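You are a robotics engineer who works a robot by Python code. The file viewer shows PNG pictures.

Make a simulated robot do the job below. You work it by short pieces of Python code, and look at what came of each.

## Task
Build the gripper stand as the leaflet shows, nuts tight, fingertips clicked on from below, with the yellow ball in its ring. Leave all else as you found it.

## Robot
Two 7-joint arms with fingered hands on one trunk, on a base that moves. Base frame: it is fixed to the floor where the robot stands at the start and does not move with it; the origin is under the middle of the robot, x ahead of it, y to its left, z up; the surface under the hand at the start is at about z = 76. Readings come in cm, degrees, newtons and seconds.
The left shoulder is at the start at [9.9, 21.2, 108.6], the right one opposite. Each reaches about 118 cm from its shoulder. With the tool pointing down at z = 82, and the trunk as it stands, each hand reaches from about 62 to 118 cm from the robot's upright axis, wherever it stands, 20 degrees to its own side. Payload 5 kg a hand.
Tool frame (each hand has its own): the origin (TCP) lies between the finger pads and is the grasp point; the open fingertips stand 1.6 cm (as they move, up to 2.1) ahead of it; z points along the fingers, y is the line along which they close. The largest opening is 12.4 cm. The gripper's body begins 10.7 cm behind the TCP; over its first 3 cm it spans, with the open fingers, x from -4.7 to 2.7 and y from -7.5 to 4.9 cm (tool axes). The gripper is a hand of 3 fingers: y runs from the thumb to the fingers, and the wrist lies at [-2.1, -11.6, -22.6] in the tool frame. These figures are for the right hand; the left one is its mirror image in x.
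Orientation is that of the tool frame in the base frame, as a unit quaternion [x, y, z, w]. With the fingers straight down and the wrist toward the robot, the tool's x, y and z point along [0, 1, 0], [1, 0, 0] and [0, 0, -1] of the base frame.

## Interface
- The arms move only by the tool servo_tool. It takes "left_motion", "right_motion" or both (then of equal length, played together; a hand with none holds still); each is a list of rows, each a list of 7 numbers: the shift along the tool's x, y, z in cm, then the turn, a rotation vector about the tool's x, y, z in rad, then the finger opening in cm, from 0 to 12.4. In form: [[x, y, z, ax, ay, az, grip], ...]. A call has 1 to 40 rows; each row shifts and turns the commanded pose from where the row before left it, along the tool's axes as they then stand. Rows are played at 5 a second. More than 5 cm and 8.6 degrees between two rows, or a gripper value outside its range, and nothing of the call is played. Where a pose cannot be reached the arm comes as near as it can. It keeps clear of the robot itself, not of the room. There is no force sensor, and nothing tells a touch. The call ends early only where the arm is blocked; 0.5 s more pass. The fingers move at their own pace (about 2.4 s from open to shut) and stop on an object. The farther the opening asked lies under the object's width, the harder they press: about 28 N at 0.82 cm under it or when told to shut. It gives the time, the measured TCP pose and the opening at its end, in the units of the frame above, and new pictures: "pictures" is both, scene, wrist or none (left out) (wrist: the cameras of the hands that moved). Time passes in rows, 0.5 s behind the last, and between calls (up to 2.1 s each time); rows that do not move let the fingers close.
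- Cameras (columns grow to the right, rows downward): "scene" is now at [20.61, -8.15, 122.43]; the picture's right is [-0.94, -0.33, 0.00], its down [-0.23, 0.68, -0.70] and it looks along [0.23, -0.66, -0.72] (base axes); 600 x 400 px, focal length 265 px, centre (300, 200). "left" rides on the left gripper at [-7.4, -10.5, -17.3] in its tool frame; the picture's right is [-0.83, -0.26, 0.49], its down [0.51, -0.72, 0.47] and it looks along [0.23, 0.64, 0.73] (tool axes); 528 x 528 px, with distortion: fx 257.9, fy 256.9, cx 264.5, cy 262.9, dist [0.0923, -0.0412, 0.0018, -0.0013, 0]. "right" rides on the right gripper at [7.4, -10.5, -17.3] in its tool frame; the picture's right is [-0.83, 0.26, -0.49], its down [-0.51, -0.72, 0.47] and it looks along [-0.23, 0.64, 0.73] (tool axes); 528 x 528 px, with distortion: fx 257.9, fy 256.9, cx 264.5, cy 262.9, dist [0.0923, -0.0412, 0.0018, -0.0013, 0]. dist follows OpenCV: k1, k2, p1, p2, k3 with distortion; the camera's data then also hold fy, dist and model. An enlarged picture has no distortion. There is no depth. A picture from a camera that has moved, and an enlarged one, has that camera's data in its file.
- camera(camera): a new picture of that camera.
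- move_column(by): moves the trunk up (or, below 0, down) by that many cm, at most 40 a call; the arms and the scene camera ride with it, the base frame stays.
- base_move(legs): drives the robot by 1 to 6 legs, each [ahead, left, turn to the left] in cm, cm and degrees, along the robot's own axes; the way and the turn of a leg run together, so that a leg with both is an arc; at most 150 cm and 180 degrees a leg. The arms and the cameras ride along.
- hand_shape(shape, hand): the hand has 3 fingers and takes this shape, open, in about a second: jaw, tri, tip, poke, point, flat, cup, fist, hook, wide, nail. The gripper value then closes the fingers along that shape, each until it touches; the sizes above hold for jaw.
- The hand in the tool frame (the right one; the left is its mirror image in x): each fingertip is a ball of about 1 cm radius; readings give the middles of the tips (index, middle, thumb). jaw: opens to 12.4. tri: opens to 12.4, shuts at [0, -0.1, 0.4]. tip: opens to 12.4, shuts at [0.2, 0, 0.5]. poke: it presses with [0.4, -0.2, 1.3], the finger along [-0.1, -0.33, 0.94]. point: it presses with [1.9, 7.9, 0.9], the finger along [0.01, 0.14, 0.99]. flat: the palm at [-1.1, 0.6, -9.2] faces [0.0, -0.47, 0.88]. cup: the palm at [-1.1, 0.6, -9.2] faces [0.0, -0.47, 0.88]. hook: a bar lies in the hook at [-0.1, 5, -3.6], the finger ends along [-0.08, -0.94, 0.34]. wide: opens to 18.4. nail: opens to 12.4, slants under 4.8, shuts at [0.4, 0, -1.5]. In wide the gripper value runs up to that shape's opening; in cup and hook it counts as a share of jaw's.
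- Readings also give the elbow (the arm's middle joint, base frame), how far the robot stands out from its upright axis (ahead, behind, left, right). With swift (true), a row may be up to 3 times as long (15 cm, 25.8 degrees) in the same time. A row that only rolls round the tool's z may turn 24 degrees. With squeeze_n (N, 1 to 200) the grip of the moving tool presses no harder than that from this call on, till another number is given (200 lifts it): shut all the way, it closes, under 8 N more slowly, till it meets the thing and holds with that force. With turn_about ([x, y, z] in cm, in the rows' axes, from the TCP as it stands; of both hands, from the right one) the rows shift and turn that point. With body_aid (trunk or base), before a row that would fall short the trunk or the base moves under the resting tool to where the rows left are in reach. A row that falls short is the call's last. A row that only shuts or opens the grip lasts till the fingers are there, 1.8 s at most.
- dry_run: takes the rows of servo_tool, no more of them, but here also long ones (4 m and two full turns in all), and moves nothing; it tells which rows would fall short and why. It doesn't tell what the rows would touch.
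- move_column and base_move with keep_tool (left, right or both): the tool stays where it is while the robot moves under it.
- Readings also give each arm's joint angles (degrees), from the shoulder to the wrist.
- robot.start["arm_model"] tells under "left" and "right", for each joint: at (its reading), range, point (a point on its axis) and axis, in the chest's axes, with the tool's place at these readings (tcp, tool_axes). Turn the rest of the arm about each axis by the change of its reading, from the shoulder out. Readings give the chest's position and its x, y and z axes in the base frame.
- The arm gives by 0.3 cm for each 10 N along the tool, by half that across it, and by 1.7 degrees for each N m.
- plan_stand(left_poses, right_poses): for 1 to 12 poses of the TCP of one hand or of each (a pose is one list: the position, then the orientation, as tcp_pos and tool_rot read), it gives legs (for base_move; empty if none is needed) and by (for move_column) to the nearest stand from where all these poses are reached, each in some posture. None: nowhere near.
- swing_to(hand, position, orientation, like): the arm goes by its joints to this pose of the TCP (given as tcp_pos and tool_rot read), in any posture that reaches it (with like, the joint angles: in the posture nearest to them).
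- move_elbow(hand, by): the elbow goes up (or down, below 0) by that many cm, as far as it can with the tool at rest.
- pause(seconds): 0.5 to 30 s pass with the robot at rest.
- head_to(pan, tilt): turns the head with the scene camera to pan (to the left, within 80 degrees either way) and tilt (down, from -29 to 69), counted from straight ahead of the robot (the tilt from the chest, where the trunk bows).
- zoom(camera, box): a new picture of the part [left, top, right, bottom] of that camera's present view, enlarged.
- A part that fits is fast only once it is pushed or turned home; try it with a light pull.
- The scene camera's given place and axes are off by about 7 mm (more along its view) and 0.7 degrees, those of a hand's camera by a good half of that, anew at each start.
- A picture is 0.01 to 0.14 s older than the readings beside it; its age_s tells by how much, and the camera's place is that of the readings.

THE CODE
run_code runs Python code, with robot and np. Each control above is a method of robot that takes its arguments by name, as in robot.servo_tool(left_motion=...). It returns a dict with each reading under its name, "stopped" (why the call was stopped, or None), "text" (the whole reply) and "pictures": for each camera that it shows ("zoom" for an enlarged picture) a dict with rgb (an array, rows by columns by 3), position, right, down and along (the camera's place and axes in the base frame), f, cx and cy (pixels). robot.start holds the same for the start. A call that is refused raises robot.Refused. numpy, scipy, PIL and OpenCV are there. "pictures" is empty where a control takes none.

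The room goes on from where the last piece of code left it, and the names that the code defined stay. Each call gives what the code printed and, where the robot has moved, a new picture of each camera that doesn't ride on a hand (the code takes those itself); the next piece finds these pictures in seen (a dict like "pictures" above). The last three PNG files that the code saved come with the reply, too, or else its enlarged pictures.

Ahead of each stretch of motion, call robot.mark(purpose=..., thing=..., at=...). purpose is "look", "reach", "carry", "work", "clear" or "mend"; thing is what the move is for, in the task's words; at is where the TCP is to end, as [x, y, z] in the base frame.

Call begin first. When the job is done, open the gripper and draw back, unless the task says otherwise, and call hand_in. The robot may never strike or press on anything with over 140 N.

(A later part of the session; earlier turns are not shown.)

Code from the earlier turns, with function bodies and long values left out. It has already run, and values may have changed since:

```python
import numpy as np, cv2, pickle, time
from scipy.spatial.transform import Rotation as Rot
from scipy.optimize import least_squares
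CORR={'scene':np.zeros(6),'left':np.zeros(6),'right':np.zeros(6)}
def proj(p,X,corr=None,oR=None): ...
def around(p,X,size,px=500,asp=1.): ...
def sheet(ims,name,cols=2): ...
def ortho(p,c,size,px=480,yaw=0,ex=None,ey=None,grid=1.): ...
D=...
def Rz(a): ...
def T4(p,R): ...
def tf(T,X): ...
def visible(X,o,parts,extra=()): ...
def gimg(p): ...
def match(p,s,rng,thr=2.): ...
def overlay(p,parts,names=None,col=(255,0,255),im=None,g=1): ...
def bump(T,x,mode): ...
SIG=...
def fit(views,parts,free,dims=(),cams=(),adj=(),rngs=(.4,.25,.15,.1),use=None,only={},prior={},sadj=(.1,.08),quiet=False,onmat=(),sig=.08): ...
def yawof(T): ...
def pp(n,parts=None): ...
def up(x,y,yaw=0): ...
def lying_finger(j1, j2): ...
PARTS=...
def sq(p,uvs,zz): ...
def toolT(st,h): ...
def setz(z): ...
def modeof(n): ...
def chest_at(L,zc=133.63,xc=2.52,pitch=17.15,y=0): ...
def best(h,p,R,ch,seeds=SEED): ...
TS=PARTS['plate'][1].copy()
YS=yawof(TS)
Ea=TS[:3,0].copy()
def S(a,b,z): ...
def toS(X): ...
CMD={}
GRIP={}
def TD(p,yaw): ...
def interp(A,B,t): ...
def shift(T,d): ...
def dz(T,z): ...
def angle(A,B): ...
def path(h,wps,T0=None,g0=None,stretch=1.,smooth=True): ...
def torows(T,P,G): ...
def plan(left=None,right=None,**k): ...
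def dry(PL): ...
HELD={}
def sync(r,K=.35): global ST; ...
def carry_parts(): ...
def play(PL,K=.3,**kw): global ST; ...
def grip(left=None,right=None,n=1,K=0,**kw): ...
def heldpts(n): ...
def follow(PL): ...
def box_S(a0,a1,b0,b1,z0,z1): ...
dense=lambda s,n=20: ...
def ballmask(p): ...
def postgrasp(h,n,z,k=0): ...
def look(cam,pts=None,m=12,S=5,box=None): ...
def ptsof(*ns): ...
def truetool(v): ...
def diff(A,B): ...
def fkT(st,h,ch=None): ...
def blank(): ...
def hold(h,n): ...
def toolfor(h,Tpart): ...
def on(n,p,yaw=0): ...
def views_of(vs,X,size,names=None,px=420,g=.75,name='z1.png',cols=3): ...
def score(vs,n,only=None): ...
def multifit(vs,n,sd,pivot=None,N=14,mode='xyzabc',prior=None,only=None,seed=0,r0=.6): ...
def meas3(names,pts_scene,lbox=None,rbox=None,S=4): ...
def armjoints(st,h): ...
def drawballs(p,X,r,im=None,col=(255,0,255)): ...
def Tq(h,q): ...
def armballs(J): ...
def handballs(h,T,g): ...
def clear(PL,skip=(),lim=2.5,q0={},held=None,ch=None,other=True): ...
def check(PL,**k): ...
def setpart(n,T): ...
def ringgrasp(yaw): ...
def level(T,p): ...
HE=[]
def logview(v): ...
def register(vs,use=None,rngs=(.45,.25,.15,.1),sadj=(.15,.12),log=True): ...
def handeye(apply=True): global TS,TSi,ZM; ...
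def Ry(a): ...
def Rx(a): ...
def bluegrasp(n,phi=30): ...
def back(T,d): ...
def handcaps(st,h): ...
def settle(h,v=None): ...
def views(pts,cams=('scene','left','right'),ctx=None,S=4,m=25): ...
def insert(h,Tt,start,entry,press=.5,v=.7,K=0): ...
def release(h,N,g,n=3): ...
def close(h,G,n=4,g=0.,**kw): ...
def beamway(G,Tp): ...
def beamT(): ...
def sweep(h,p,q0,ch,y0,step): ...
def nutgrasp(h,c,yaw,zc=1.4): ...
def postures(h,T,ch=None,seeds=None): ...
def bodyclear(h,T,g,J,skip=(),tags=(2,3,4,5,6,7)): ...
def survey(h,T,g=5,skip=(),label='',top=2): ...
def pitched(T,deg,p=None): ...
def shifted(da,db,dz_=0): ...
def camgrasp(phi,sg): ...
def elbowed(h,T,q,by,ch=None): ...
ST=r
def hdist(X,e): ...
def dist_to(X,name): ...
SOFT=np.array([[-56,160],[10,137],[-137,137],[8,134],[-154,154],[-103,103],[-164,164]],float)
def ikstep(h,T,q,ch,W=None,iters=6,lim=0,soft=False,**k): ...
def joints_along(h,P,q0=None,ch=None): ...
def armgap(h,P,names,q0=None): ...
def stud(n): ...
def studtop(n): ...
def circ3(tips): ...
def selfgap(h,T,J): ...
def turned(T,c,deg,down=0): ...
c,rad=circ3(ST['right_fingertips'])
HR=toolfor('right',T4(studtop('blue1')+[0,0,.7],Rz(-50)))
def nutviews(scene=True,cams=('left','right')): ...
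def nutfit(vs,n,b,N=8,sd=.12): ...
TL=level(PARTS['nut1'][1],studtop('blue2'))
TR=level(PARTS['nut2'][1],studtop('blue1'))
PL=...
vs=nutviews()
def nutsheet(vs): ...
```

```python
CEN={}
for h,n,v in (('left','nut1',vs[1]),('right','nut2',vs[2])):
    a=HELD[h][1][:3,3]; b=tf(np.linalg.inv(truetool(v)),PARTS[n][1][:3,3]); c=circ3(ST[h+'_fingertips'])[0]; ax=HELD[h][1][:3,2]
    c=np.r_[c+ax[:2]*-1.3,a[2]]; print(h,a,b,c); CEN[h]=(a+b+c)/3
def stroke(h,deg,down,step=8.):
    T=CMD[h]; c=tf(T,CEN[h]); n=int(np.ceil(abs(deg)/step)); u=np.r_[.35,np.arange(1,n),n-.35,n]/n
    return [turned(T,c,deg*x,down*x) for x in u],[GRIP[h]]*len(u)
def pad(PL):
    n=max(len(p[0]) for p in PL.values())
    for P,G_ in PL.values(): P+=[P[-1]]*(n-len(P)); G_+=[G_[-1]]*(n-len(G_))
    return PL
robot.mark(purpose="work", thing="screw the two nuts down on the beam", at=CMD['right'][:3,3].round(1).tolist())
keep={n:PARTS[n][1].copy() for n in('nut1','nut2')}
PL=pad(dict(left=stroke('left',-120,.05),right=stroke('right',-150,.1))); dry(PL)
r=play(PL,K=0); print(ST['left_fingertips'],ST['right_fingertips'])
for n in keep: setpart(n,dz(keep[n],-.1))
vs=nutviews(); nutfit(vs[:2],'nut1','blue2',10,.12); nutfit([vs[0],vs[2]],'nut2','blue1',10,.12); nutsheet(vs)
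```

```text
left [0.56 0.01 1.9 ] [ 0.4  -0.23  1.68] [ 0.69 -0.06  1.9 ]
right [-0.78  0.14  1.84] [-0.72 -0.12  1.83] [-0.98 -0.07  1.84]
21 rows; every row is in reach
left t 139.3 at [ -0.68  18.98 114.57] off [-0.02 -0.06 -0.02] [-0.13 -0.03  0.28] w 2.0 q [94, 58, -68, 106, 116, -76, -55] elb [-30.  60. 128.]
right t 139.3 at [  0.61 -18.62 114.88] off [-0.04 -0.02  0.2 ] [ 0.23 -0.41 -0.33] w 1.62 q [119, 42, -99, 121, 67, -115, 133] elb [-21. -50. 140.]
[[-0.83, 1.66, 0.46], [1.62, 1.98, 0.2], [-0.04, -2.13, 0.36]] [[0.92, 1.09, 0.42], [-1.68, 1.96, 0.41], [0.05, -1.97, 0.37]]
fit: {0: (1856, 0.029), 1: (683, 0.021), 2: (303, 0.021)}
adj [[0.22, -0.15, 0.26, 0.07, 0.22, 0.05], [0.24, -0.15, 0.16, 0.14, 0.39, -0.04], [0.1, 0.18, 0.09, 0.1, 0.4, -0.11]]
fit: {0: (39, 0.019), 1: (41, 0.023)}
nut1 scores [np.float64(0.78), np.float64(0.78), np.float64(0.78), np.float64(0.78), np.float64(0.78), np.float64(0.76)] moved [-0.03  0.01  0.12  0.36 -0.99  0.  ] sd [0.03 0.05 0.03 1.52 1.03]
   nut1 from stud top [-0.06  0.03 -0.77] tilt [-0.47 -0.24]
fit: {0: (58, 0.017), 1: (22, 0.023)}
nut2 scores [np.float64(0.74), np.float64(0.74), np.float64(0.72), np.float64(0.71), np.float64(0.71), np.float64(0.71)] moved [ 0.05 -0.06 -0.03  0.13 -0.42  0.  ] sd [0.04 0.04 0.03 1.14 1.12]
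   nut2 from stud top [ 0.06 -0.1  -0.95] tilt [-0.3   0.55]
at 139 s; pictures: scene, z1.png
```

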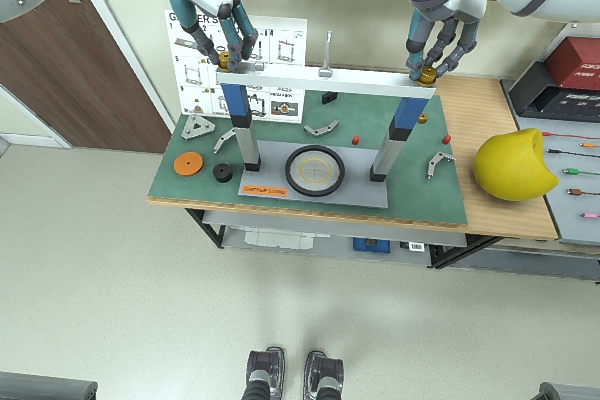

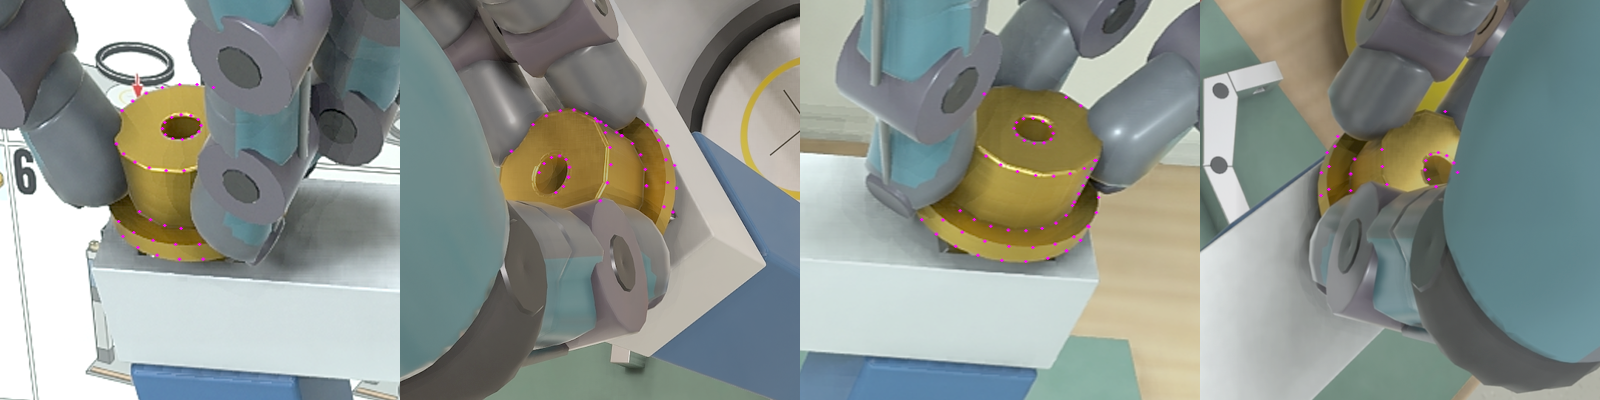

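```python
del HE[-3:]
LOW=lambda:[n for n in PARTS if PARTS[n][1][2,3]<80 and n not in('grey1','grey2') and n not in [x[0] for x in HELD.values()]]
UP=['beam','blue1','blue2']
def upfit(vs,extra=(),quiet=False):
    g=tuple(UP)+tuple(extra); T0=PARTS['beam'][1].copy()
    fit(vs,PARTS,{g:'xyzabc'},use=UP+[e for e in extra if not e.startswith('nut')],rngs=(.5,.3,.15,.1),prior={g:[1,1,.03,.3,1,1]},quiet=True)
    if not quiet: print('beam moved',diff(T0,PARTS['beam'][1]),'now',toS(PARTS['beam'][1][:3,3]))
def nutgap(vs,n,y,z0=None,span=(-.1,.75)):
    z0=D['bm_h'] if z0 is None else z0; out=[]
    for g in np.arange(span[0],span[1],.1):
        setpart(n,on('beam',[0,y,z0+g])); fit(vs,PARTS,{n:'xyz'},rngs=(.12,.1),prior={n:[.04,.04,.2]},quiet=True,sig=.12); out.append((score(vs,n),PARTS[n][1].copy()))
    s,T=max(out,key=lambda a:a[0]); setpart(n,T); l=tf(np.linalg.inv(PARTS['beam'][1]),T[:3,3]); print(n,'gap %.2f'%(l[2]-z0),'off',(l[:2]-[0,y]).round(2),'score %.2f'%s); return l[2]-z0
register(vs[:1],LOW()); upfit(vs[:1],('nut1','nut2')); nutgap(vs[:1],'nut1',19); nutgap(vs[:1],'nut2',-19)
views_of(vs[:1],[PARTS[n][1][:3,3] for n in('nut1','nut2')],7,['nut1','nut2','beam'],px=500)
```

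```text
fit: {0: (1203, 0.018)}
adj [[0.01, 0.04, 0.02, -0.05, 0.01, 0.0]]
beam moved [-0.23  0.08  0.   -0.17 -0.56 -0.22] now [ -0.2    0.01 110.22]
nut1 gap 0.57 off [-0.01  0.01] score 0.83
nut2 gap 0.50 off [0.01 0.01] score 0.80
at 139 s; pictures: z1.png
```

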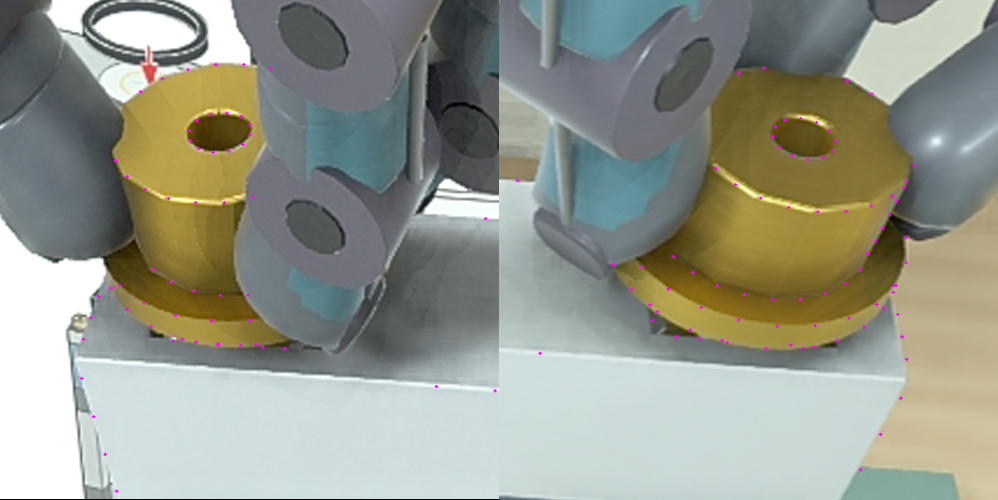

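```python
SOFT[5]=[-108,108]
for by in (0,8,15,22):
    for h,b,y0 in (('right','blue1',-60),('left','blue2',-100)):
        q,d=elbowed(h,CMD[h],ST[h+'_joint angles'],by) if by else (np.array(ST[h+'_joint angles']),0)
        ys=(list(range(-60,121,10))+list(range(110,-101,-10))) if h=='right' else (list(range(-100,101,10))+list(range(90,-121,-10)))
        P=[TD(studtop(b)+[0,0,.9],YS+y) for y in ys]; A=joints_along(h,P,q)
        print(by,round(d),h,[(y,round(selfgap(h,T,a[3])),int(a[2]),int(a[3][3,2])) for y,T,a in list(zip(ys,P,A)) if y in(120,100,80,0,-60,-80,-100,-120)][-8:])
```

```text
0 0 right [(100, 0, 37, 137), (120, -3, 33, 137), (100, 0, 37, 137), (80, 3, 33, 138), (0, 11, 14, 142), (-60, 10, 10, 145), (-80, 9, 6, 148), (-100, 8, 5, 152)]
0 0 left [(80, 9, 6, 147), (100, 8, 5, 152), (80, 9, 14, 152), (0, 11, 15, 148), (-60, 6, 25, 144), (-80, 3, 31, 142), (-100, 1, 30, 141), (-120, -2, 27, 141)]
8 0 right [(100, 0, 37, 137), (120, -3, 33, 137), (100, 0, 37, 137), (80, 3, 33, 138), (0, 11, 14, 142), (-60, 10, 10, 145), (-80, 9, 6, 148), (-100, 8, 5, 152)]
8 8 left [(80, 9, 6, 147), (100, 8, 5, 152), (80, 9, 14, 152), (0, 11, 15, 148), (-60, 6, 25, 144), (-80, 3, 31, 142), (-100, 1, 30, 141), (-120, -2, 27, 141)]
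15 0 right [(100, 0, 37, 137), (120, -3, 33, 137), (100, 0, 37, 137), (80, 3, 33, 138), (0, 11, 14, 142), (-60, 10, 10, 145), (-80, 9, 6, 148), (-100, 8, 5, 152)]
15 15 left [(80, 10, 16, 157), (100, 9, 7, 157), (80, 10, 14, 158), (0, 11, 10, 154), (-60, 6, 17, 147), (-80, 4, 25, 145), (-100, 1, 28, 143), (-120, -1, 24, 143)]
22 0 right [(100, 0, 37, 137), (120, -3, 33, 137), (100, 0, 37, 137), (80, 3, 33, 138), (0, 11, 14, 142), (-60, 10, 10, 145), (-80, 9, 6, 148), (-100, 8, 5, 152)]
22 22 left [(80, 10, 16, 157), (100, 9, 7, 157), (80, 10, 14, 158), (0, 11, 10, 154), (-60, 6, 17, 147), (-80, 4, 25, 145), (-100, 1, 28, 143), (-120, -1, 24, 143)]
at 139 s; pictures: none, as the robot has not moved
```

```python
HELD.clear()
NUT=dict(left=('nut1',19),right=('nut2',-19)); Y0=dict(left=50,right=100)
def nutpose(h,yaw): return TD(PARTS[NUT[h][0]][1][:3,3]+[0,0,1.8],YS+yaw)
PL={}
for h in NUT:
    A=CMD[h]; B=shift(nutpose(h,Y0[h]),.2*Ea); ya=yawof(A[:,[1,0,2,3]]); tot=(YS+Y0[h]-ya)%360
    A2=TD(B[:3,3],ya); n=int(np.ceil(tot/20)); u=np.r_[.4,np.arange(1,n),n-.3,n]/n
    P=[A,A,interp(A,A2,.5),A2]+[A2@T4([0,0,0],Rz(-tot*x)) for x in u]; PL[h]=(P,[4.6]*len(P))
pad(PL); r=play(PL,K=0); print(ST['left_fingertips'],ST['right_fingertips'])
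def nutviews2(cams=('left','right'),extra=('nut1','nut2')):
    v=look('scene',np.vstack([ptsof('beam','ring'),S(0,19,119),S(0,-19,119)])); register([v],LOW()); upfit([v],extra); vs=[v]
    for c in cams: vs.append(look(c,box=[200,200,500,440] if c=='left' else [28,200,328,440],S=4))
    return vs
vs=nutviews2(); nutgap(vs[:1],'nut1',19); nutgap(vs[:1],'nut2',-19); register(vs[1:])
for h,v in zip(NUT,vs[1:]): print(h,'vision',diff(nutpose(h,Y0[h]),truetool(v)),'reading',diff(nutpose(h,Y0[h]),toolT(ST,h)),'cmd',diff(nutpose(h,Y0[h]),CMD[h]))
nutsheet(vs)
```

```text
left t 143.9 at [  0.14  19.16 114.94] off [ 0.09  0.12 -0.03] [-0.25 -0.06  0.18] w 4.73 q [111, 46, -88, 123, 63, -113, 120] elb [-22.  54. 135.]
right t 143.9 at [ -0.2  -18.98 114.74] off [-0.08 -0.02 -0.28] [ 0.31  0.18 -0.15] w 4.69 q [112, 58, -92, 104, 125, -71, -59] elb [-29. -60. 136.]
[[-0.73, 3.22, 0.52], [1.53, 3.36, 0.42], [-0.04, -3.31, 0.33]] [[0.78, 3.31, 0.42], [-1.67, 3.14, 0.53], [0.04, -3.46, 0.29]]
fit: {0: (1213, 0.018)}
adj [[-0.01, 0.04, 0.02, -0.05, 0.0, 0.0]]
beam moved [ 0.19 -0.03 -0.01  0.02  0.36  0.06] now [ -0.01  -0.02 110.21]
nut1 gap 0.58 off [-0. -0.] score 0.84
nut2 gap 0.51 off [0.01 0.01] score 0.79
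fit: {0: (656, 0.015), 1: (802, 0.023)}
adj [[-0.04, 0.18, -0.01, 0.02, 0.03, 0.01], [0.22, 0.23, 0.09, -0.14, -0.1, -0.13]]
left vision [ 0.12  0.47 -0.03 -0.14  0.09  0.26] reading [ 0.1   0.17 -0.03 -0.25 -0.06  0.18] cmd [ 0.01  0.04 -0.01  0.    0.   -0.  ]
right vision [ 0.07  0.26  0.    0.26  0.09 -0.17] reading [-0.11  0.02 -0.28  0.31  0.18 -0.15] cmd [-0.03  0.03  0.    0.    0.    0.  ]
at 144 s; pictures: scene, z1.png
```

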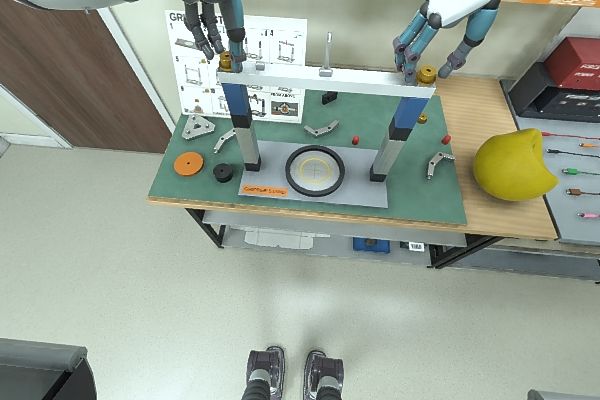

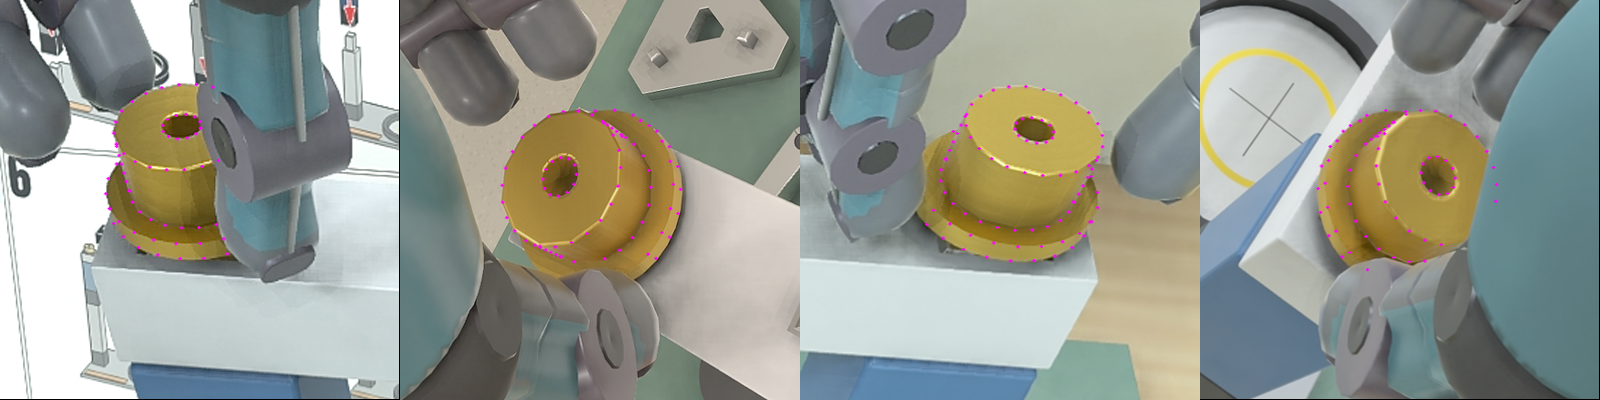

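```python
def handeye2(apply=True):
    cams=['scene','left','right']
    def f(x):
        out=[]
        for c,N,F in HE:
            i=cams.index(c); k=x[6*i:][:6]; A=N@T4(k[:3],Rot.from_rotvec(np.radians(k[3:])).as_matrix()); d=diff(F,A); d[:3]-=x[18+3*i:21+3*i]; out+=list(d/.08)
        for i,c in enumerate(cams): out+=list(x[6*i:6*i+6]/SIG[c])
        return out+list(x[18:]/.3)
    s=least_squares(f,np.r_[np.concatenate([CORR[c] for c in cams]),np.zeros(9)],loss='soft_l1'); x=s.x; sd=np.sqrt(np.diag(np.linalg.inv(s.jac.T@s.jac)))
    R=s.fun[:6*len(HE)].reshape(-1,6)*.08
    for i,c in enumerate(cams):
        k=[j for j,e in enumerate(HE) if e[0]==c]; print(c,len(k),'corr',x[6*i:6*i+6],'was',CORR[c],'reading less world',x[18+3*i:21+3*i],'sd',sd[6*i:6*i+3],sd[18+3*i:21+3*i],'rms',R[k].std(0))
    return x
x=handeye2()
```

```text
scene 23 corr [ 0.02 -0.41 -0.04 -0.33  0.61 -0.41] was [ 0.01 -0.54 -0.1  -0.35  0.57 -0.39] reading less world [-0.06 -0.04 -0.11] sd [0.17 0.21 0.27] [0.19 0.17 0.29] rms [0.02 0.02 0.02 0.02 0.01 0.01]
left 19 corr [ 0.48 -0.16  0.51  0.14  0.22  0.08] was [ 0.57 -0.04  0.54  0.11  0.22  0.07] reading less world [ 0.11 -0.04  0.13] sd [0.14 0.14 0.2 ] [0.04 0.04 0.28] rms [0.05 0.05 0.05 0.04 0.05 0.06]
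right 20 corr [ 0.35 -0.17 -0.28 -0.38 -0.26 -0.14] was [ 0.13 -0.26 -0.22 -0.35 -0.26 -0.14] reading less world [ 0.02 -0.23  0.06] sd [0.06 0.05 0.08] [0.04 0.04 0.1 ] rms [0.07 0.07 0.06 0.07 0.07 0.06]
at 144 s; pictures: none, as the robot has not moved
```

```python
OFF={c:np.zeros(3) for c in CORR}
def applyhe(x):
    for i,c in enumerate(['scene','left','right']): CORR[c]=x[6*i:6*i+6].copy(); OFF[c]=TS[:3,:3]@x[18+3*i:21+3*i]
def pose(p,corr=None):
    R=np.stack([p['right'],p['down'],p['along']],1).astype(float); U,_,Wt=np.linalg.svd(R); R=U@Wt
    c=CORR[p['cam']] if corr is None else corr
    o=np.array(p['position'],float)+R@c[:3]-(OFF[p['cam']] if corr is None else 0); R=R@Rot.from_rotvec(np.radians(c[3:6])).as_matrix()
    if 'adj' in p: a=p['adj']; o=o+a[:3]; R=Rot.from_rotvec(np.radians(a[3:])).as_matrix()@R
    return o,R
def toolT(st,h): return T4(np.array(st[h+'_tcp_pos'])-OFF[h],Rot.from_quat(st[h+'_tool_rot']).as_matrix())
applyhe(x)
for v in vs: v.pop('adj')
register(vs,log=False)
for h,v in zip(NUT,vs[1:]):
    print(h,'vision',diff(nutpose(h,Y0[h]),truetool(v)),'reading',diff(nutpose(h,Y0[h]),toolT(ST,h)))
    T=interp(truetool(v),toolT(ST,h),.5); CMD[h]=T4(T[:3,3],CMD[h][:3,:3])
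def rolls(T,deg,step):
    n=int(np.ceil(abs(deg)/step)); u=np.r_[.4,np.arange(1,n),n-.3,n]/n; return [T@T4([0,0,0],Rz(-deg*x)) for x in u]
def screwstroke(hands,deg=150,press=.25,step=12):
    PL={}
    for h in hands:
        B=nutpose(h,Y0[h]); B2=dz(B,-press); P=[B,B,B,B2]+rolls(B2,-deg,step); PL[h]=(P,[GRIP[h]]+[0.]*(len(P)-1))
    return PL
r=play(screwstroke(NUT),K=0); print(ST['left_fingertips'],ST['right_fingertips'])
vs=nutviews2(()); nutgap(vs[:1],'nut1',19); nutgap(vs[:1],'nut2',-19)
views_of(vs[:1],[PARTS[n][1][:3,3] for n in('nut1','nut2')],7,['nut1','nut2','beam'],px=350)
```

```text
fit: {0: (2097, 0.018), 1: (657, 0.015), 2: (802, 0.024)}
adj [[0.01, 0.0, 0.01, 0.0, 0.01, -0.0], [-0.02, 0.05, -0.0, -0.0, 0.05, 0.03], [-0.02, 0.07, 0.05, -0.12, -0.09, -0.11]]
left vision [ 0.04  0.39 -0.16 -0.16  0.11  0.28] reading [-0.02  0.21 -0.16 -0.25 -0.06  0.18]
right vision [-0.16  0.29 -0.11  0.28  0.11 -0.15] reading [-0.13  0.25 -0.34  0.31  0.18 -0.15]
left t 149.4 at [ -0.12  18.73 114.8 ] off [-0.16 -0.26  0.08] [-0.46 -0.02  0.2 ] w 1.85 q [107, 56, -84, 103, 122, -73, -56] elb [-29.  59. 133.]
right t 149.4 at [ -0.29 -19.02 114.93] off [-0.21 -0.02  0.16] [ 0.    0.   -0.27] w 2.04 q [123, 47, -103, 124, 68, -104, 123] elb [-24. -53. 142.]
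[[-0.82, 1.78, 0.55], [1.64, 1.9, 0.6], [0.12, -2.3, 0.32]] [[0.91, 1.91, 0.4], [-1.51, 1.71, 0.36], [0.09, -2.07, 0.39]]
fit: {0: (1198, 0.018)}
adj [[0.01, 0.01, 0.02, -0.01, 0.02, 0.0]]
beam moved [-0.06 -0.09  0.05  0.14  0.06 -0.14] now [ -0.07  -0.11 110.26]
nut1 gap 0.52 off [-0.    0.01] score 0.91
nut2 gap 0.48 off [-0.01 -0.02] score 0.69
at 149 s; pictures: scene, z1.png
```

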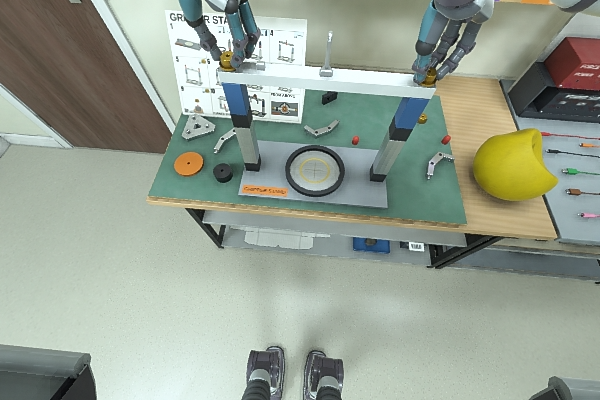

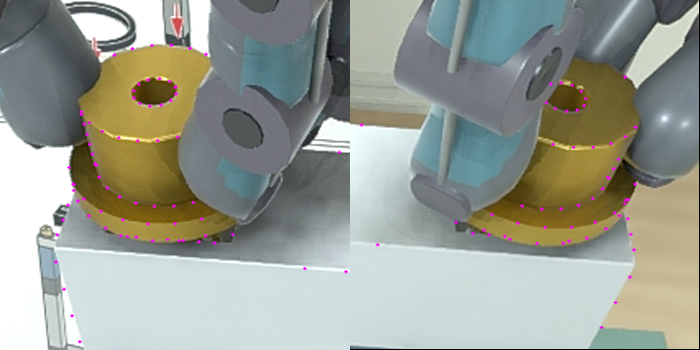

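```python
YC=dict(left=-100,right=-50)   # where the hands stand now
def cycle(hands,ytop,deg,press=.2,og=4.4,drop=0.):
    PL={}
    for h in hands:
        B=dz(nutpose(h,YC[h]),-drop); P=[CMD[h],B]; G_=[og,og]
        back_=rolls(B,ytop[h]-YC[h],20); P+=back_; G_+=[og]*len(back_); PL[h]=(P,G_)
    pad(PL)
    for h in hands:
        P,G_=PL[h]; B=P[-1]; B2=dz(B,-press); more=[B,B,B2]+rolls(B2,-deg,13); P+=more; G_+=[0.]*len(more)
    return PL
def docycle(hands,ytop,deg,**k):
    PL=cycle(hands,ytop,deg,**k); r=play(PL,K=0)
    for h in hands: YC[h]=ytop[h]-deg
    return r
YT=dict(left=80,right=100)
dry(cycle(NUT,YT,180))
r=docycle(NUT,YT,180); print(ST['left_fingertips'],ST['right_fingertips'])
vs=nutviews2(()); nutgap(vs[:1],'nut1',19); nutgap(vs[:1],'nut2',-19)
views_of(vs[:1],[PARTS[n][1][:3,3] for n in('nut1','nut2')],7,['nut1','nut2','beam'],px=350)
```

```text
32 rows; every row is in reach
left t 159.3 at [ -0.07  18.74 114.79] off [-0.1  -0.16 -0.01] [-0.35  0.1   0.06] w 1.98 q [120, 56, -102, 103, 129, -66, -62] elb [-29.  60. 139.]
right t 159.3 at [ -0.25 -19.14 114.98] off [-0.04 -0.01  0.19] [-0.06 -0.25 -0.38] w 1.99 q [134, 37, -118, 116, 88, -105, 152] elb [-22. -47. 150.]
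[[-0.85, 2.0, 0.53], [1.46, 1.69, 0.4], [-0.07, -2.13, 0.33]] [[0.9, 1.85, 0.39], [-1.53, 1.73, 0.47], [0.09, -2.07, 0.39]]
fit: {0: (1182, 0.017)}
adj [[0.03, 0.0, 0.02, -0.01, 0.02, -0.01]]
beam moved [-0.14 -0.12  0.02  0.06 -0.28 -0.08] now [ -0.21  -0.23 110.27]
nut1 gap 0.44 off [ 0.01 -0.02] score 0.86
nut2 gap 0.38 off [-0.01 -0.02] score 0.65
at 159 s; pictures: scene, z1.png
```

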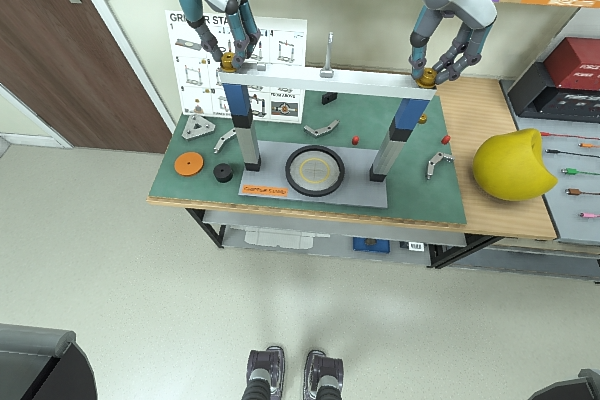

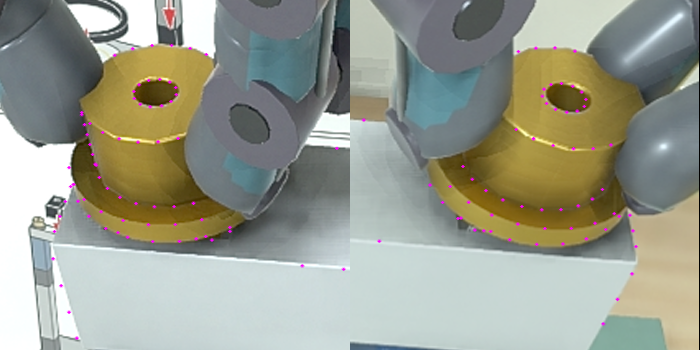

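```python
GAP=dict(left=.44,right=.38); ZB=112.65
def nutpose(h,yaw): return TD(S(.08,NUT[h][1]+.06,ZB+GAP[h]+1.8),YS+yaw)
for i in range(3):
    r=docycle(NUT,YT,180)
    if r['stopped']: break
    for h in GAP: GAP[h]-=.075
print(ST['left_fingertips'],ST['right_fingertips'])
vs=nutviews2(()); GAP['left']=nutgap(vs[:1],'nut1',19); GAP['right']=nutgap(vs[:1],'nut2',-19)
views_of(vs[:1],[PARTS[n][1][:3,3] for n in('nut1','nut2')],7,['nut1','nut2','beam'],px=350)
```

```text
left t 169.6 at [ -0.22  18.81 114.75] off [-0.3  -0.25  0.06] [-0.34 -0.01  0.06] w 1.82 q [124, 55, -107, 103, 131, -65, -63] elb [-29.  59. 140.]
right t 169.6 at [ -0.05 -18.9  114.78] off [-0.13  0.04  0.15] [-0.42 -0.21  0.08] w 2.01 q [136, 36, -119, 115, 88, -104, 151] elb [-21. -47. 151.]
left t 179.6 at [  0.03  19.01 114.58] off [-0.05 -0.05 -0.03] [-0.34 -0.01 -0.05] w 2.0 q [123, 55, -107, 103, 132, -65, -64] elb [-29.  59. 141.]
right t 179.6 at [  0.   -18.92 114.77] off [-0.08  0.02  0.21] [-0.43  0.38 -0.15] w 2.11 q [134, 37, -118, 115, 88, -105, 151] elb [-21. -47. 150.]
left t 189.9 at [ -0.01  18.83 114.54] off [-0.09 -0.23  0.  ] [-0.47  0.21 -0.05] w 2.09 q [124, 55, -108, 103, 132, -64, -64] elb [-29.  59. 141.]
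right t 189.9 at [  0.14 -18.96 114.53] off [ 0.06 -0.02  0.05] [-0.11 -0.02 -0.27] w 2.1 q [135, 36, -119, 115, 89, -104, 151] elb [-22. -47. 151.]
[[-0.94, 1.79, 0.45], [1.6, 2.01, 0.48], [0.02, -2.21, 0.32]] [[0.9, 1.93, 0.53], [-1.62, 1.9, 0.47], [0.01, -2.04, 0.28]]
fit: {0: (1183, 0.019)}
adj [[0.01, 0.01, 0.0, -0.01, 0.01, -0.0]]
beam moved [ 0.28  0.18 -0.   -0.09  0.53  0.46] now [  0.07  -0.05 110.27]
nut1 gap 0.22 off [0. 0.] score 0.89
nut2 gap 0.23 off [-0. -0.] score 0.85
at 190 s; pictures: scene, z1.png
```

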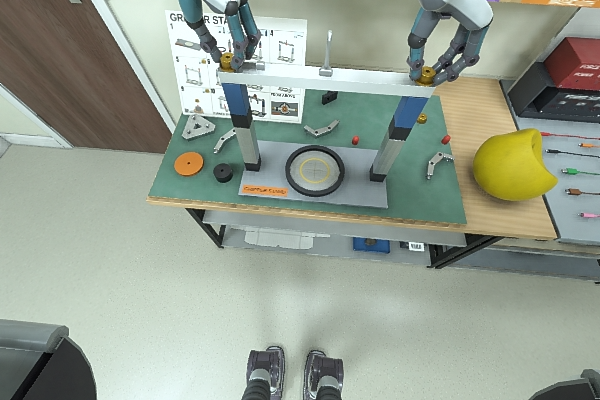

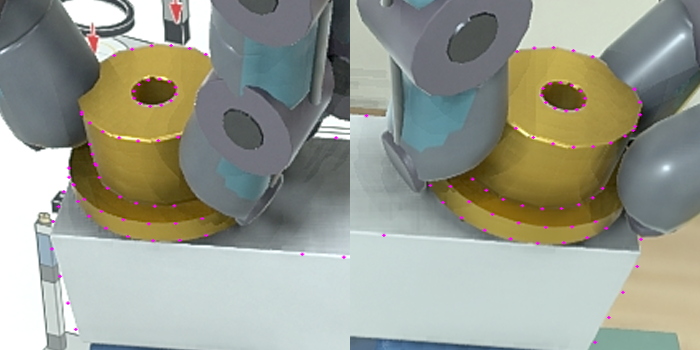

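```python
for i in range(2):
    r=docycle(NUT,YT,180)
    if r['stopped']: break
    for h in GAP: GAP[h]-=.075
print(ST['left_fingertips'],ST['right_fingertips'])
def phase(v,n):
    """turn of the nut's 12 corners, modulo 30 degrees, from its top rim"""
    T=PARTS[n][1]; c=tf(T,[0,0,D['nut_h']-.02]); a=np.arange(0,360,2.); rs=np.arange(1.25,1.7,.005); G_=gimg(v); o,_=pose(v)
    d=np.c_[np.cos(np.radians(a)),np.sin(np.radians(a)),0*a]; X=c+rs[None,:,None]*d[:,None]
    U=(proj(v,X.reshape(-1,3))-.5).reshape(len(a),len(rs),2).astype(np.float32); I=cv2.remap(G_,U[...,0],U[...,1],cv2.INTER_LINEAR)
    g=np.linalg.norm(I[:,4:]-I[:,:-4],axis=2); g=g/(g.max(1,keepdims=True)+3); rr=rs[2:-2]; ok=visible(c+1.45*d+[0,0,.1],o,{},v['hide']); res=[]
    for ph in np.arange(0,30,1.):
        base=np.cos(np.radians(15))/np.cos(np.radians((a-ph)%30-15)); b=0
        for R_ in np.arange(1.42,1.56,.02):
            for dx in (-.04,-.02,0,.02,.04):
                for dy in (-.04,-.02,0,.02,.04):
                    j=np.clip(np.round((R_*base+d[:,0]*dx+d[:,1]*dy-rr[0])/.005).astype(int),0,len(rr)-1); b=max(b,g[np.arange(len(a)),j][ok].mean())
        res.append(b)
    res=np.array(res); return int(res.argmax()),round(float(res.max()),2),round(float(res.min()),2)
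def nutstate(hands=None):
    hands=hands or list(NUT); vs=nutviews2((),extra=[NUT[h][0] for h in NUT]); out=[]
    for h in hands:
        n,y=NUT[h][:2]; GAP[h]=nutgap(vs[:1],n,y,*NUT[h][2:],span=(GAP[h]-.2,GAP[h]+.25))
        v=look(h,box=[205,280,293,368] if h=='left' else [235,280,323,368],S=6); v['adj']=np.zeros(6); sc=[]
        rs=np.random.RandomState(0)
        for k in range(8):
            v['adj']=np.r_[rs.randn(3)*.15*(k>0),0,0,0]; fit([v],PARTS,{},use=[n],adj=[0],rngs=(.3,.15,.08),sadj=(.4,.05),quiet=True); sc.append((score([v],n),v['adj'].copy()))
        v['adj']=max(sc,key=lambda a:a[0])[1]
        print('   phase: hand cam',phase(v,n),'scene',phase(vs[0],n),'hand yaw mod 30: %.1f'%(yawof(toolT(ST,h))%30)); out+=[around(vs[0],tf(PARTS[n][1],[0,0,.8]),6,350),ortho(v,tf(PARTS[n][1],[0,0,1.73]),4.5,350,grid=0)]
    sheet(out,'z1.png',4)
nutstate()
```

```text
left t 199.9 at [ -0.13  18.79 114.48] off [-0.21 -0.27  0.02] [-0.35  0.1   0.06] w 2.0 q [124, 55, -107, 103, 132, -65, -63] elb [-29.  59. 141.]
right t 199.9 at [  0.18 -18.97 114.54] off [ 0.1  -0.03  0.05] [-0.36  0.04 -0.04] w 1.88 q [135, 36, -119, 115, 88, -104, 151] elb [-21. -46. 151.]
left t 210.0 at [  0.01  18.91 114.46] off [-0.07 -0.15  0.07] [-0.34 -0.24 -0.05] w 1.97 q [124, 55, -107, 103, 131, -65, -63] elb [-29.  59. 140.]
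right t 210.0 at [  0.07 -18.97 114.44] off [-0.01 -0.03  0.03] [-0.27  0.18 -0.27] w 1.9 q [135, 37, -118, 115, 88, -105, 151] elb [-21. -47. 150.]
[[-1.03, 1.77, 0.53], [1.6, 1.86, 0.58], [0.02, -2.25, 0.23]] [[0.81, 1.86, 0.57], [-1.65, 1.74, 0.47], [-0.03, -2.15, 0.28]]
fit: {0: (1219, 0.019)}
adj [[0.02, 0.02, 0.01, -0.01, 0.02, -0.0]]
beam moved [-0.04  0.07 -0.02 -0.1  -0.13 -0.35] now [  0.02   0.03 110.25]
nut1 gap 0.13 off [-0. -0.] score 0.93
   phase: hand cam (26, 0.68, 0.44) scene (25, 0.73, 0.59) hand yaw mod 30: 5.5
nut2 gap 0.07 off [0.   0.01] score 0.85
   phase: hand cam (12, 0.63, 0.39) scene (14, 0.73, 0.62) hand yaw mod 30: 25.3
at 210 s; pictures: scene, z1.png
```

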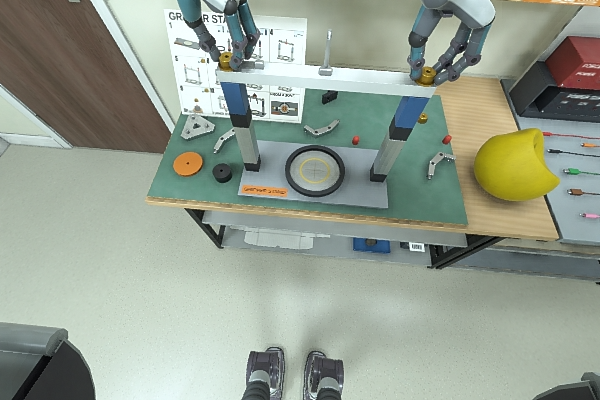

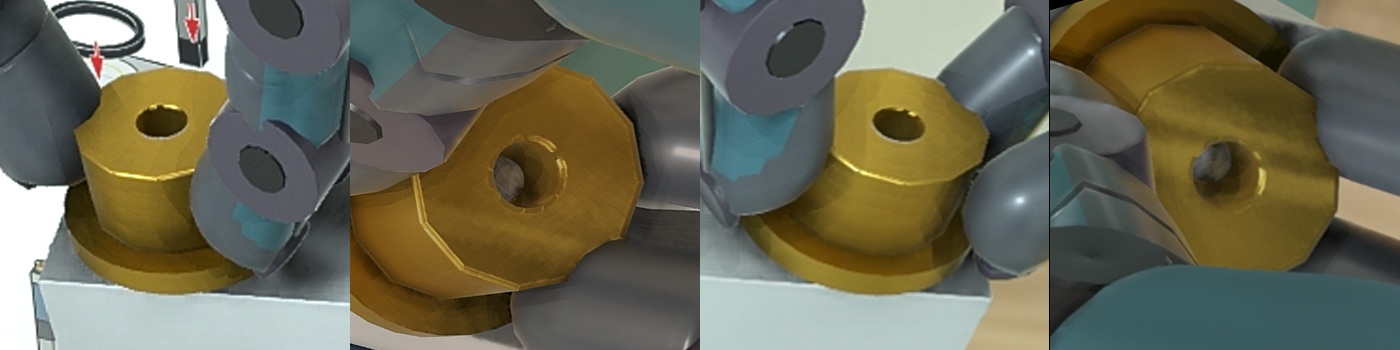

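```python
r=docycle(NUT,YT,165); print(ST['left_fingertips'],ST['right_fingertips'])
nutstate()
```

```text
left t 220.0 at [ -0.02  18.93 114.42] off [-0.1  -0.13  0.04] [-0.41 -0.3  -0.32] w 2.07 q [126, 58, -111, 108, 126, -55, -48] elb [-31.  60. 142.]
right t 220.0 at [ -0.14 -18.79 114.38] off [-0.22  0.15  0.06] [-0.03 -0.25  0.1 ] w 2.08 q [131, 41, -114, 120, 78, -103, 139] elb [-23. -49. 148.]
[[-0.85, 1.94, 0.4], [1.62, 1.95, 0.52], [0.02, -2.25, 0.23]] [[0.89, 2.14, 0.42], [-1.56, 1.59, 0.3], [-0.25, -2.05, 0.32]]
fit: {0: (1216, 0.018)}
adj [[0.02, 0.02, 0.02, -0.01, 0.02, 0.0]]
beam moved [-0.05 -0.05 -0.    0.1  -0.08  0.18] now [ -0.03  -0.03 110.25]
nut1 gap 0.07 off [-0.01  0.01] score 0.87
   phase: hand cam (12, 0.64, 0.46) scene (12, 0.73, 0.64) hand yaw mod 30: 20.2
nut2 gap 0.04 off [0.   0.01] score 0.86
   phase: hand cam (5, 0.51, 0.41) scene (4, 0.58, 0.47) hand yaw mod 30: 10.7
at 220 s; pictures: scene, z1.png
```

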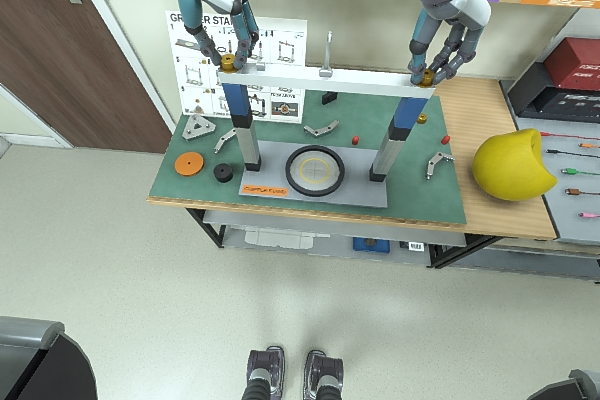

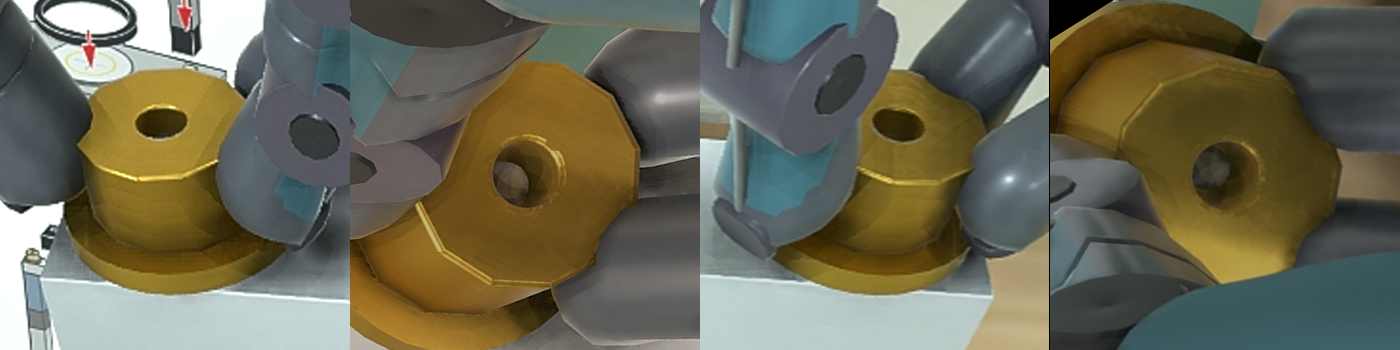

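```python
def cycle2(spec,press=.2,og=4.4):
    PL={}
    for h,(ytop,deg) in spec.items():
        B=nutpose(h,YC[h]); P=[CMD[h],B]+rolls(B,ytop-YC[h],20); PL[h]=(P,[og]*len(P))
    pad(PL)
    for h,(ytop,deg) in spec.items():
        P,G_=PL[h]; B=P[-1]; B2=dz(B,-press); more=[B,B,B,B2]+rolls(B2,-deg,11); P+=more; G_+=[0.]*len(more)
    r=play(pad(PL),K=0)
    for h,(ytop,deg) in spec.items(): YC[h]=ytop-deg; print(h,ST[h+'_fingertips'])
    return r
cycle2(dict(left=(80,165),right=(10,75))); nutstate()
```

```text
left t 230.1 at [  0.4   18.19 114.3 ] off [ 0.32 -0.87 -0.02] [-0.41 -0.3   0.14] w 0.52 q [127, 58, -110, 108, 125, -55, -48] elb [-31.  60. 141.]
right t 230.1 at [  0.23 -18.79 114.44] off [0.15 0.15 0.14] [ 0.47  0.05 -0.58] w 1.5 q [132, 41, -114, 119, 79, -103, 139] elb [-22. -49. 148.]
left [[-0.6, 1.23, 0.62], [1.53, 1.18, 0.34], [0.47, 0.2, -0.3]]
right [[0.9, 0.36, 0.0], [-1.65, 1.91, 0.45], [0.81, -1.69, 0.31]]
fit: {0: (1172, 0.018)}
adj [[0.04, 0.01, 0.01, -0.01, 0.02, -0.01]]
beam moved [-0.49  0.02  0.02  0.07  0.    0.03] now [ -0.51  -0.01 110.27]
nut1 gap -0.03 off [-0.    0.01] score 0.32
   phase: hand cam (8, 0.22, 0.2) scene (22, 0.21, 0.2) hand yaw mod 30: 20.7
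nut2 gap -0.16 off [-0.   -0.01] score 0.34
Traceback (most recent call last):
  File "code95", line 12, in <module>
    cycle2(dict(left=(80,165),right=(10,75))); nutstate()
                                               ~~~~~~~~^^
  File "code93", line 28, in nutstate
    v['adj']=np.r_[rs.randn(3)*.15*(k>0),0,0,0]; fit([v],PARTS,{},use=[n],adj=[0],rngs=(.3,.15,.08),sadj=(.4,.05),quiet=True); sc.append((score([v],n),v['adj'].copy()))
                                                 ~~~^^^^^^^^^^^^^^^^^^^^^^^^^^^^^^^^^^^^^^^^^^^^^^^^^^^^^^^^^^^^^^^^^^^^^^^^^
ValueError: need at least one array to concatenate
at 230 s; pictures: scene, 1278_zoom.png, 1281_zoom.png, 1284_zoom.png
```

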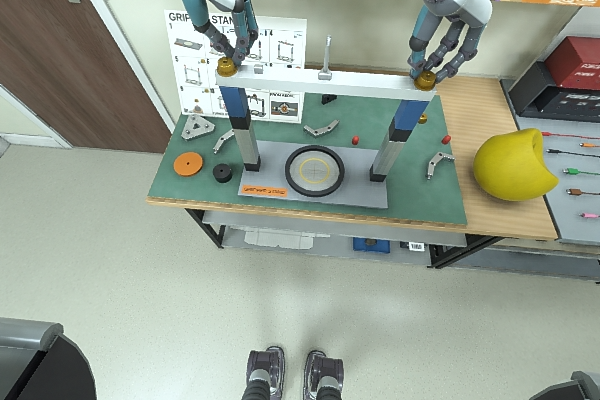

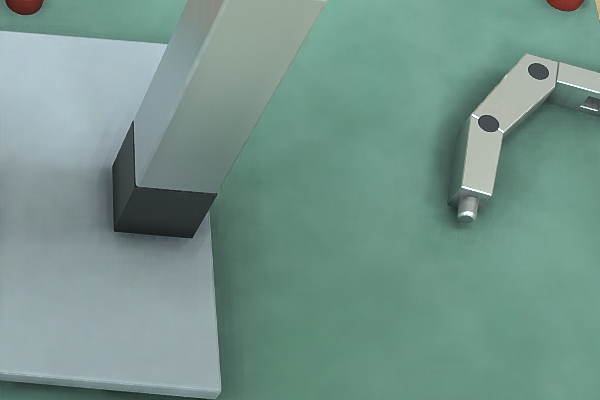

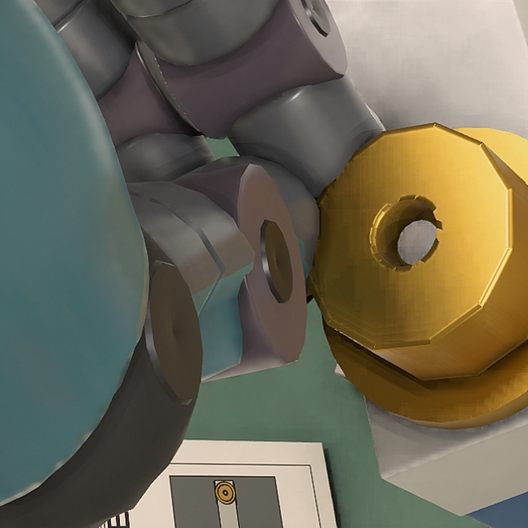

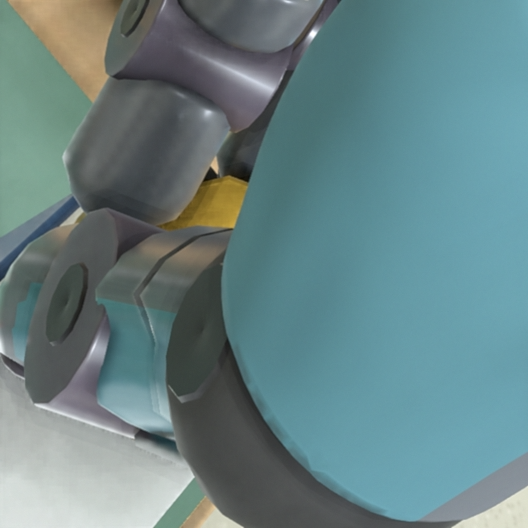

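```python
v=look('scene',np.vstack([ptsof('beam','plate'),S(0,19,119),S(0,-19,119),S(-5,0,112)])); register([v],[n for n in LOW() if n not in('plate','ring')],log=False)
sv={n:PARTS[n][1].copy() for n in PARTS}
fit([v],PARTS,{('plate','ring'):'xyc'},rngs=(.6,.3,.15,.1)); print('plate',diff(sv['plate'],PARTS['plate'][1]))
setpart('beam',shift(sv['beam'],-1*Ea)); multifit([v],'beam',[.5,.3,0,0,0,1],N=12,mode='xyc',r0=.8); print(toS(PARTS['beam'][1][:3,3]),yawof(PARTS['beam'][1])-YS)
sheet([overlay(around(v,S(0,0,96),56,900),PARTS,['plate','beam','grey1','grey2'])],'z1.png')
sheet([around(v,S(-1,19,113),12,450),around(v,S(-1,-19,113),12,450)],'z2.png')
```

```text
fit: {0: (811, 0.016)}
adj [[-0.02, 0.04, -0.04, -0.02, -0.02, -0.01]]
fit: {0: (372, 0.018)}
plate [-0.03  0.01  0.    0.    0.   -0.  ]
fit: {0: (286, 0.024)}
beam scores [np.float64(0.58), np.float64(0.58), np.float64(0.58), np.float64(0.58), np.float64(0.58), np.float64(0.58)] moved [ 0.49  0.01 -0.   -0.    0.    0.28] sd [0.01 0.01 0.08]
[ -1.02   0.01 110.27] 0.21829479725108136
at 230 s; pictures: z1.png, z2.png
```

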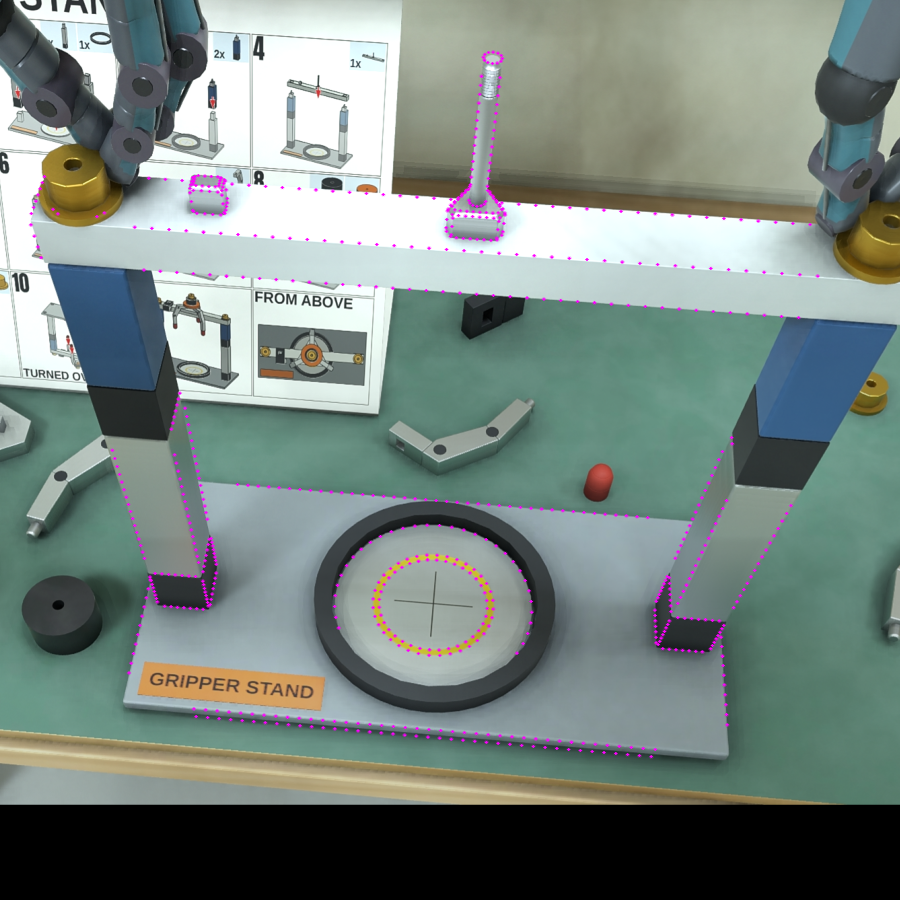

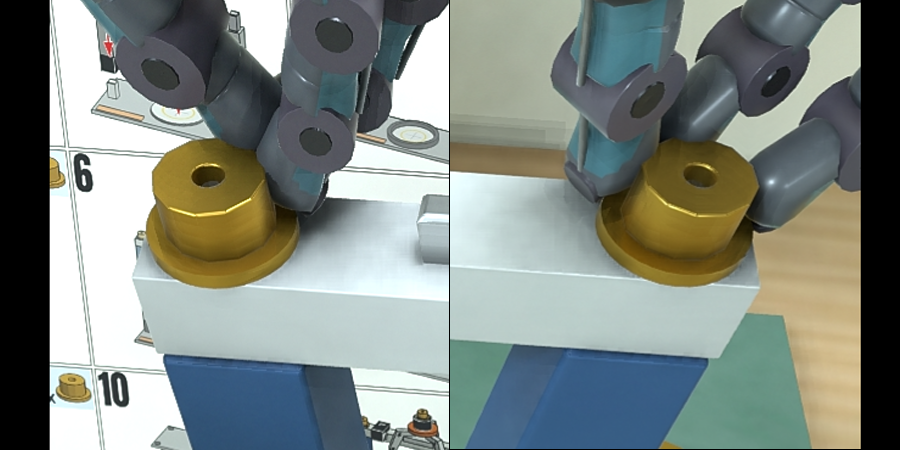

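```python
for n in sv: setpart(n,sv[n])
robot.mark(purpose="mend", thing="let the frame settle after the fingers rolled off the tight nuts", at=CMD['right'][:3,3].round(1).tolist())
GAP.update(left=.03,right=.03)
r=play({h:([CMD[h],dz(CMD[h],.2),dz(CMD[h],.25)],[5.,5.,5.]) for h in NUT},K=0)
def findbeam(v,extra=()):
    T0=PARTS['beam'][1].copy(); multifit([v],'beam',[.6,.3,0,0,0,.5],N=8,mode='xyc',r0=.7); dT=PARTS['beam'][1]@np.linalg.inv(T0)
    for n in ('blue1','blue2')+tuple(extra): setpart(n,dT@PARTS[n][1])
v=look('scene',ptsof('beam','ring')); register([v],LOW(),log=False); findbeam(v,('nut1','nut2'))
nutstate()
```

```text
left t 231.9 at [  0.25  18.77 114.45] off [ 0.17 -0.29 -0.12] [-0.02  0.11 -0.21] w 5.02 q [127, 58, -110, 108, 126, -56, -48] elb [-31.  60. 141.]
right t 231.9 at [  0.13 -19.09 114.64] off [ 0.05 -0.15  0.09] [ 0.11  0.04 -0.35] w 5.07 q [132, 41, -114, 120, 79, -103, 139] elb [-23. -50. 148.]
fit: {0: (1170, 0.017)}
adj [[0.03, 0.02, 0.02, -0.01, 0.02, -0.01]]
fit: {0: (287, 0.015)}
beam scores [np.float64(0.79), np.float64(0.79), np.float64(0.79), np.float64(0.79), np.float64(0.79), np.float64(0.79)] moved [ 0.46  0.   -0.    0.    0.    0.15] sd [0.01 0.01 0.07]
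fit: {0: (1219, 0.018)}
adj [[0.02, 0.02, 0.02, -0.01, 0.02, -0.01]]
beam moved [-0.   -0.01  0.   -0.08 -0.1  -0.08] now [ -0.05  -0.01 110.27]
nut1 gap 0.07 off [-0.01  0.02] score 0.84
   phase: hand cam (15, 0.67, 0.42) scene (17, 0.72, 0.61) hand yaw mod 30: 20.4
nut2 gap 0.04 off [0.02 0.03] score 0.87
   phase: hand cam (5, 0.62, 0.43) scene (6, 0.66, 0.55) hand yaw mod 30: 10.2
at 232 s; pictures: scene, z1.png
```

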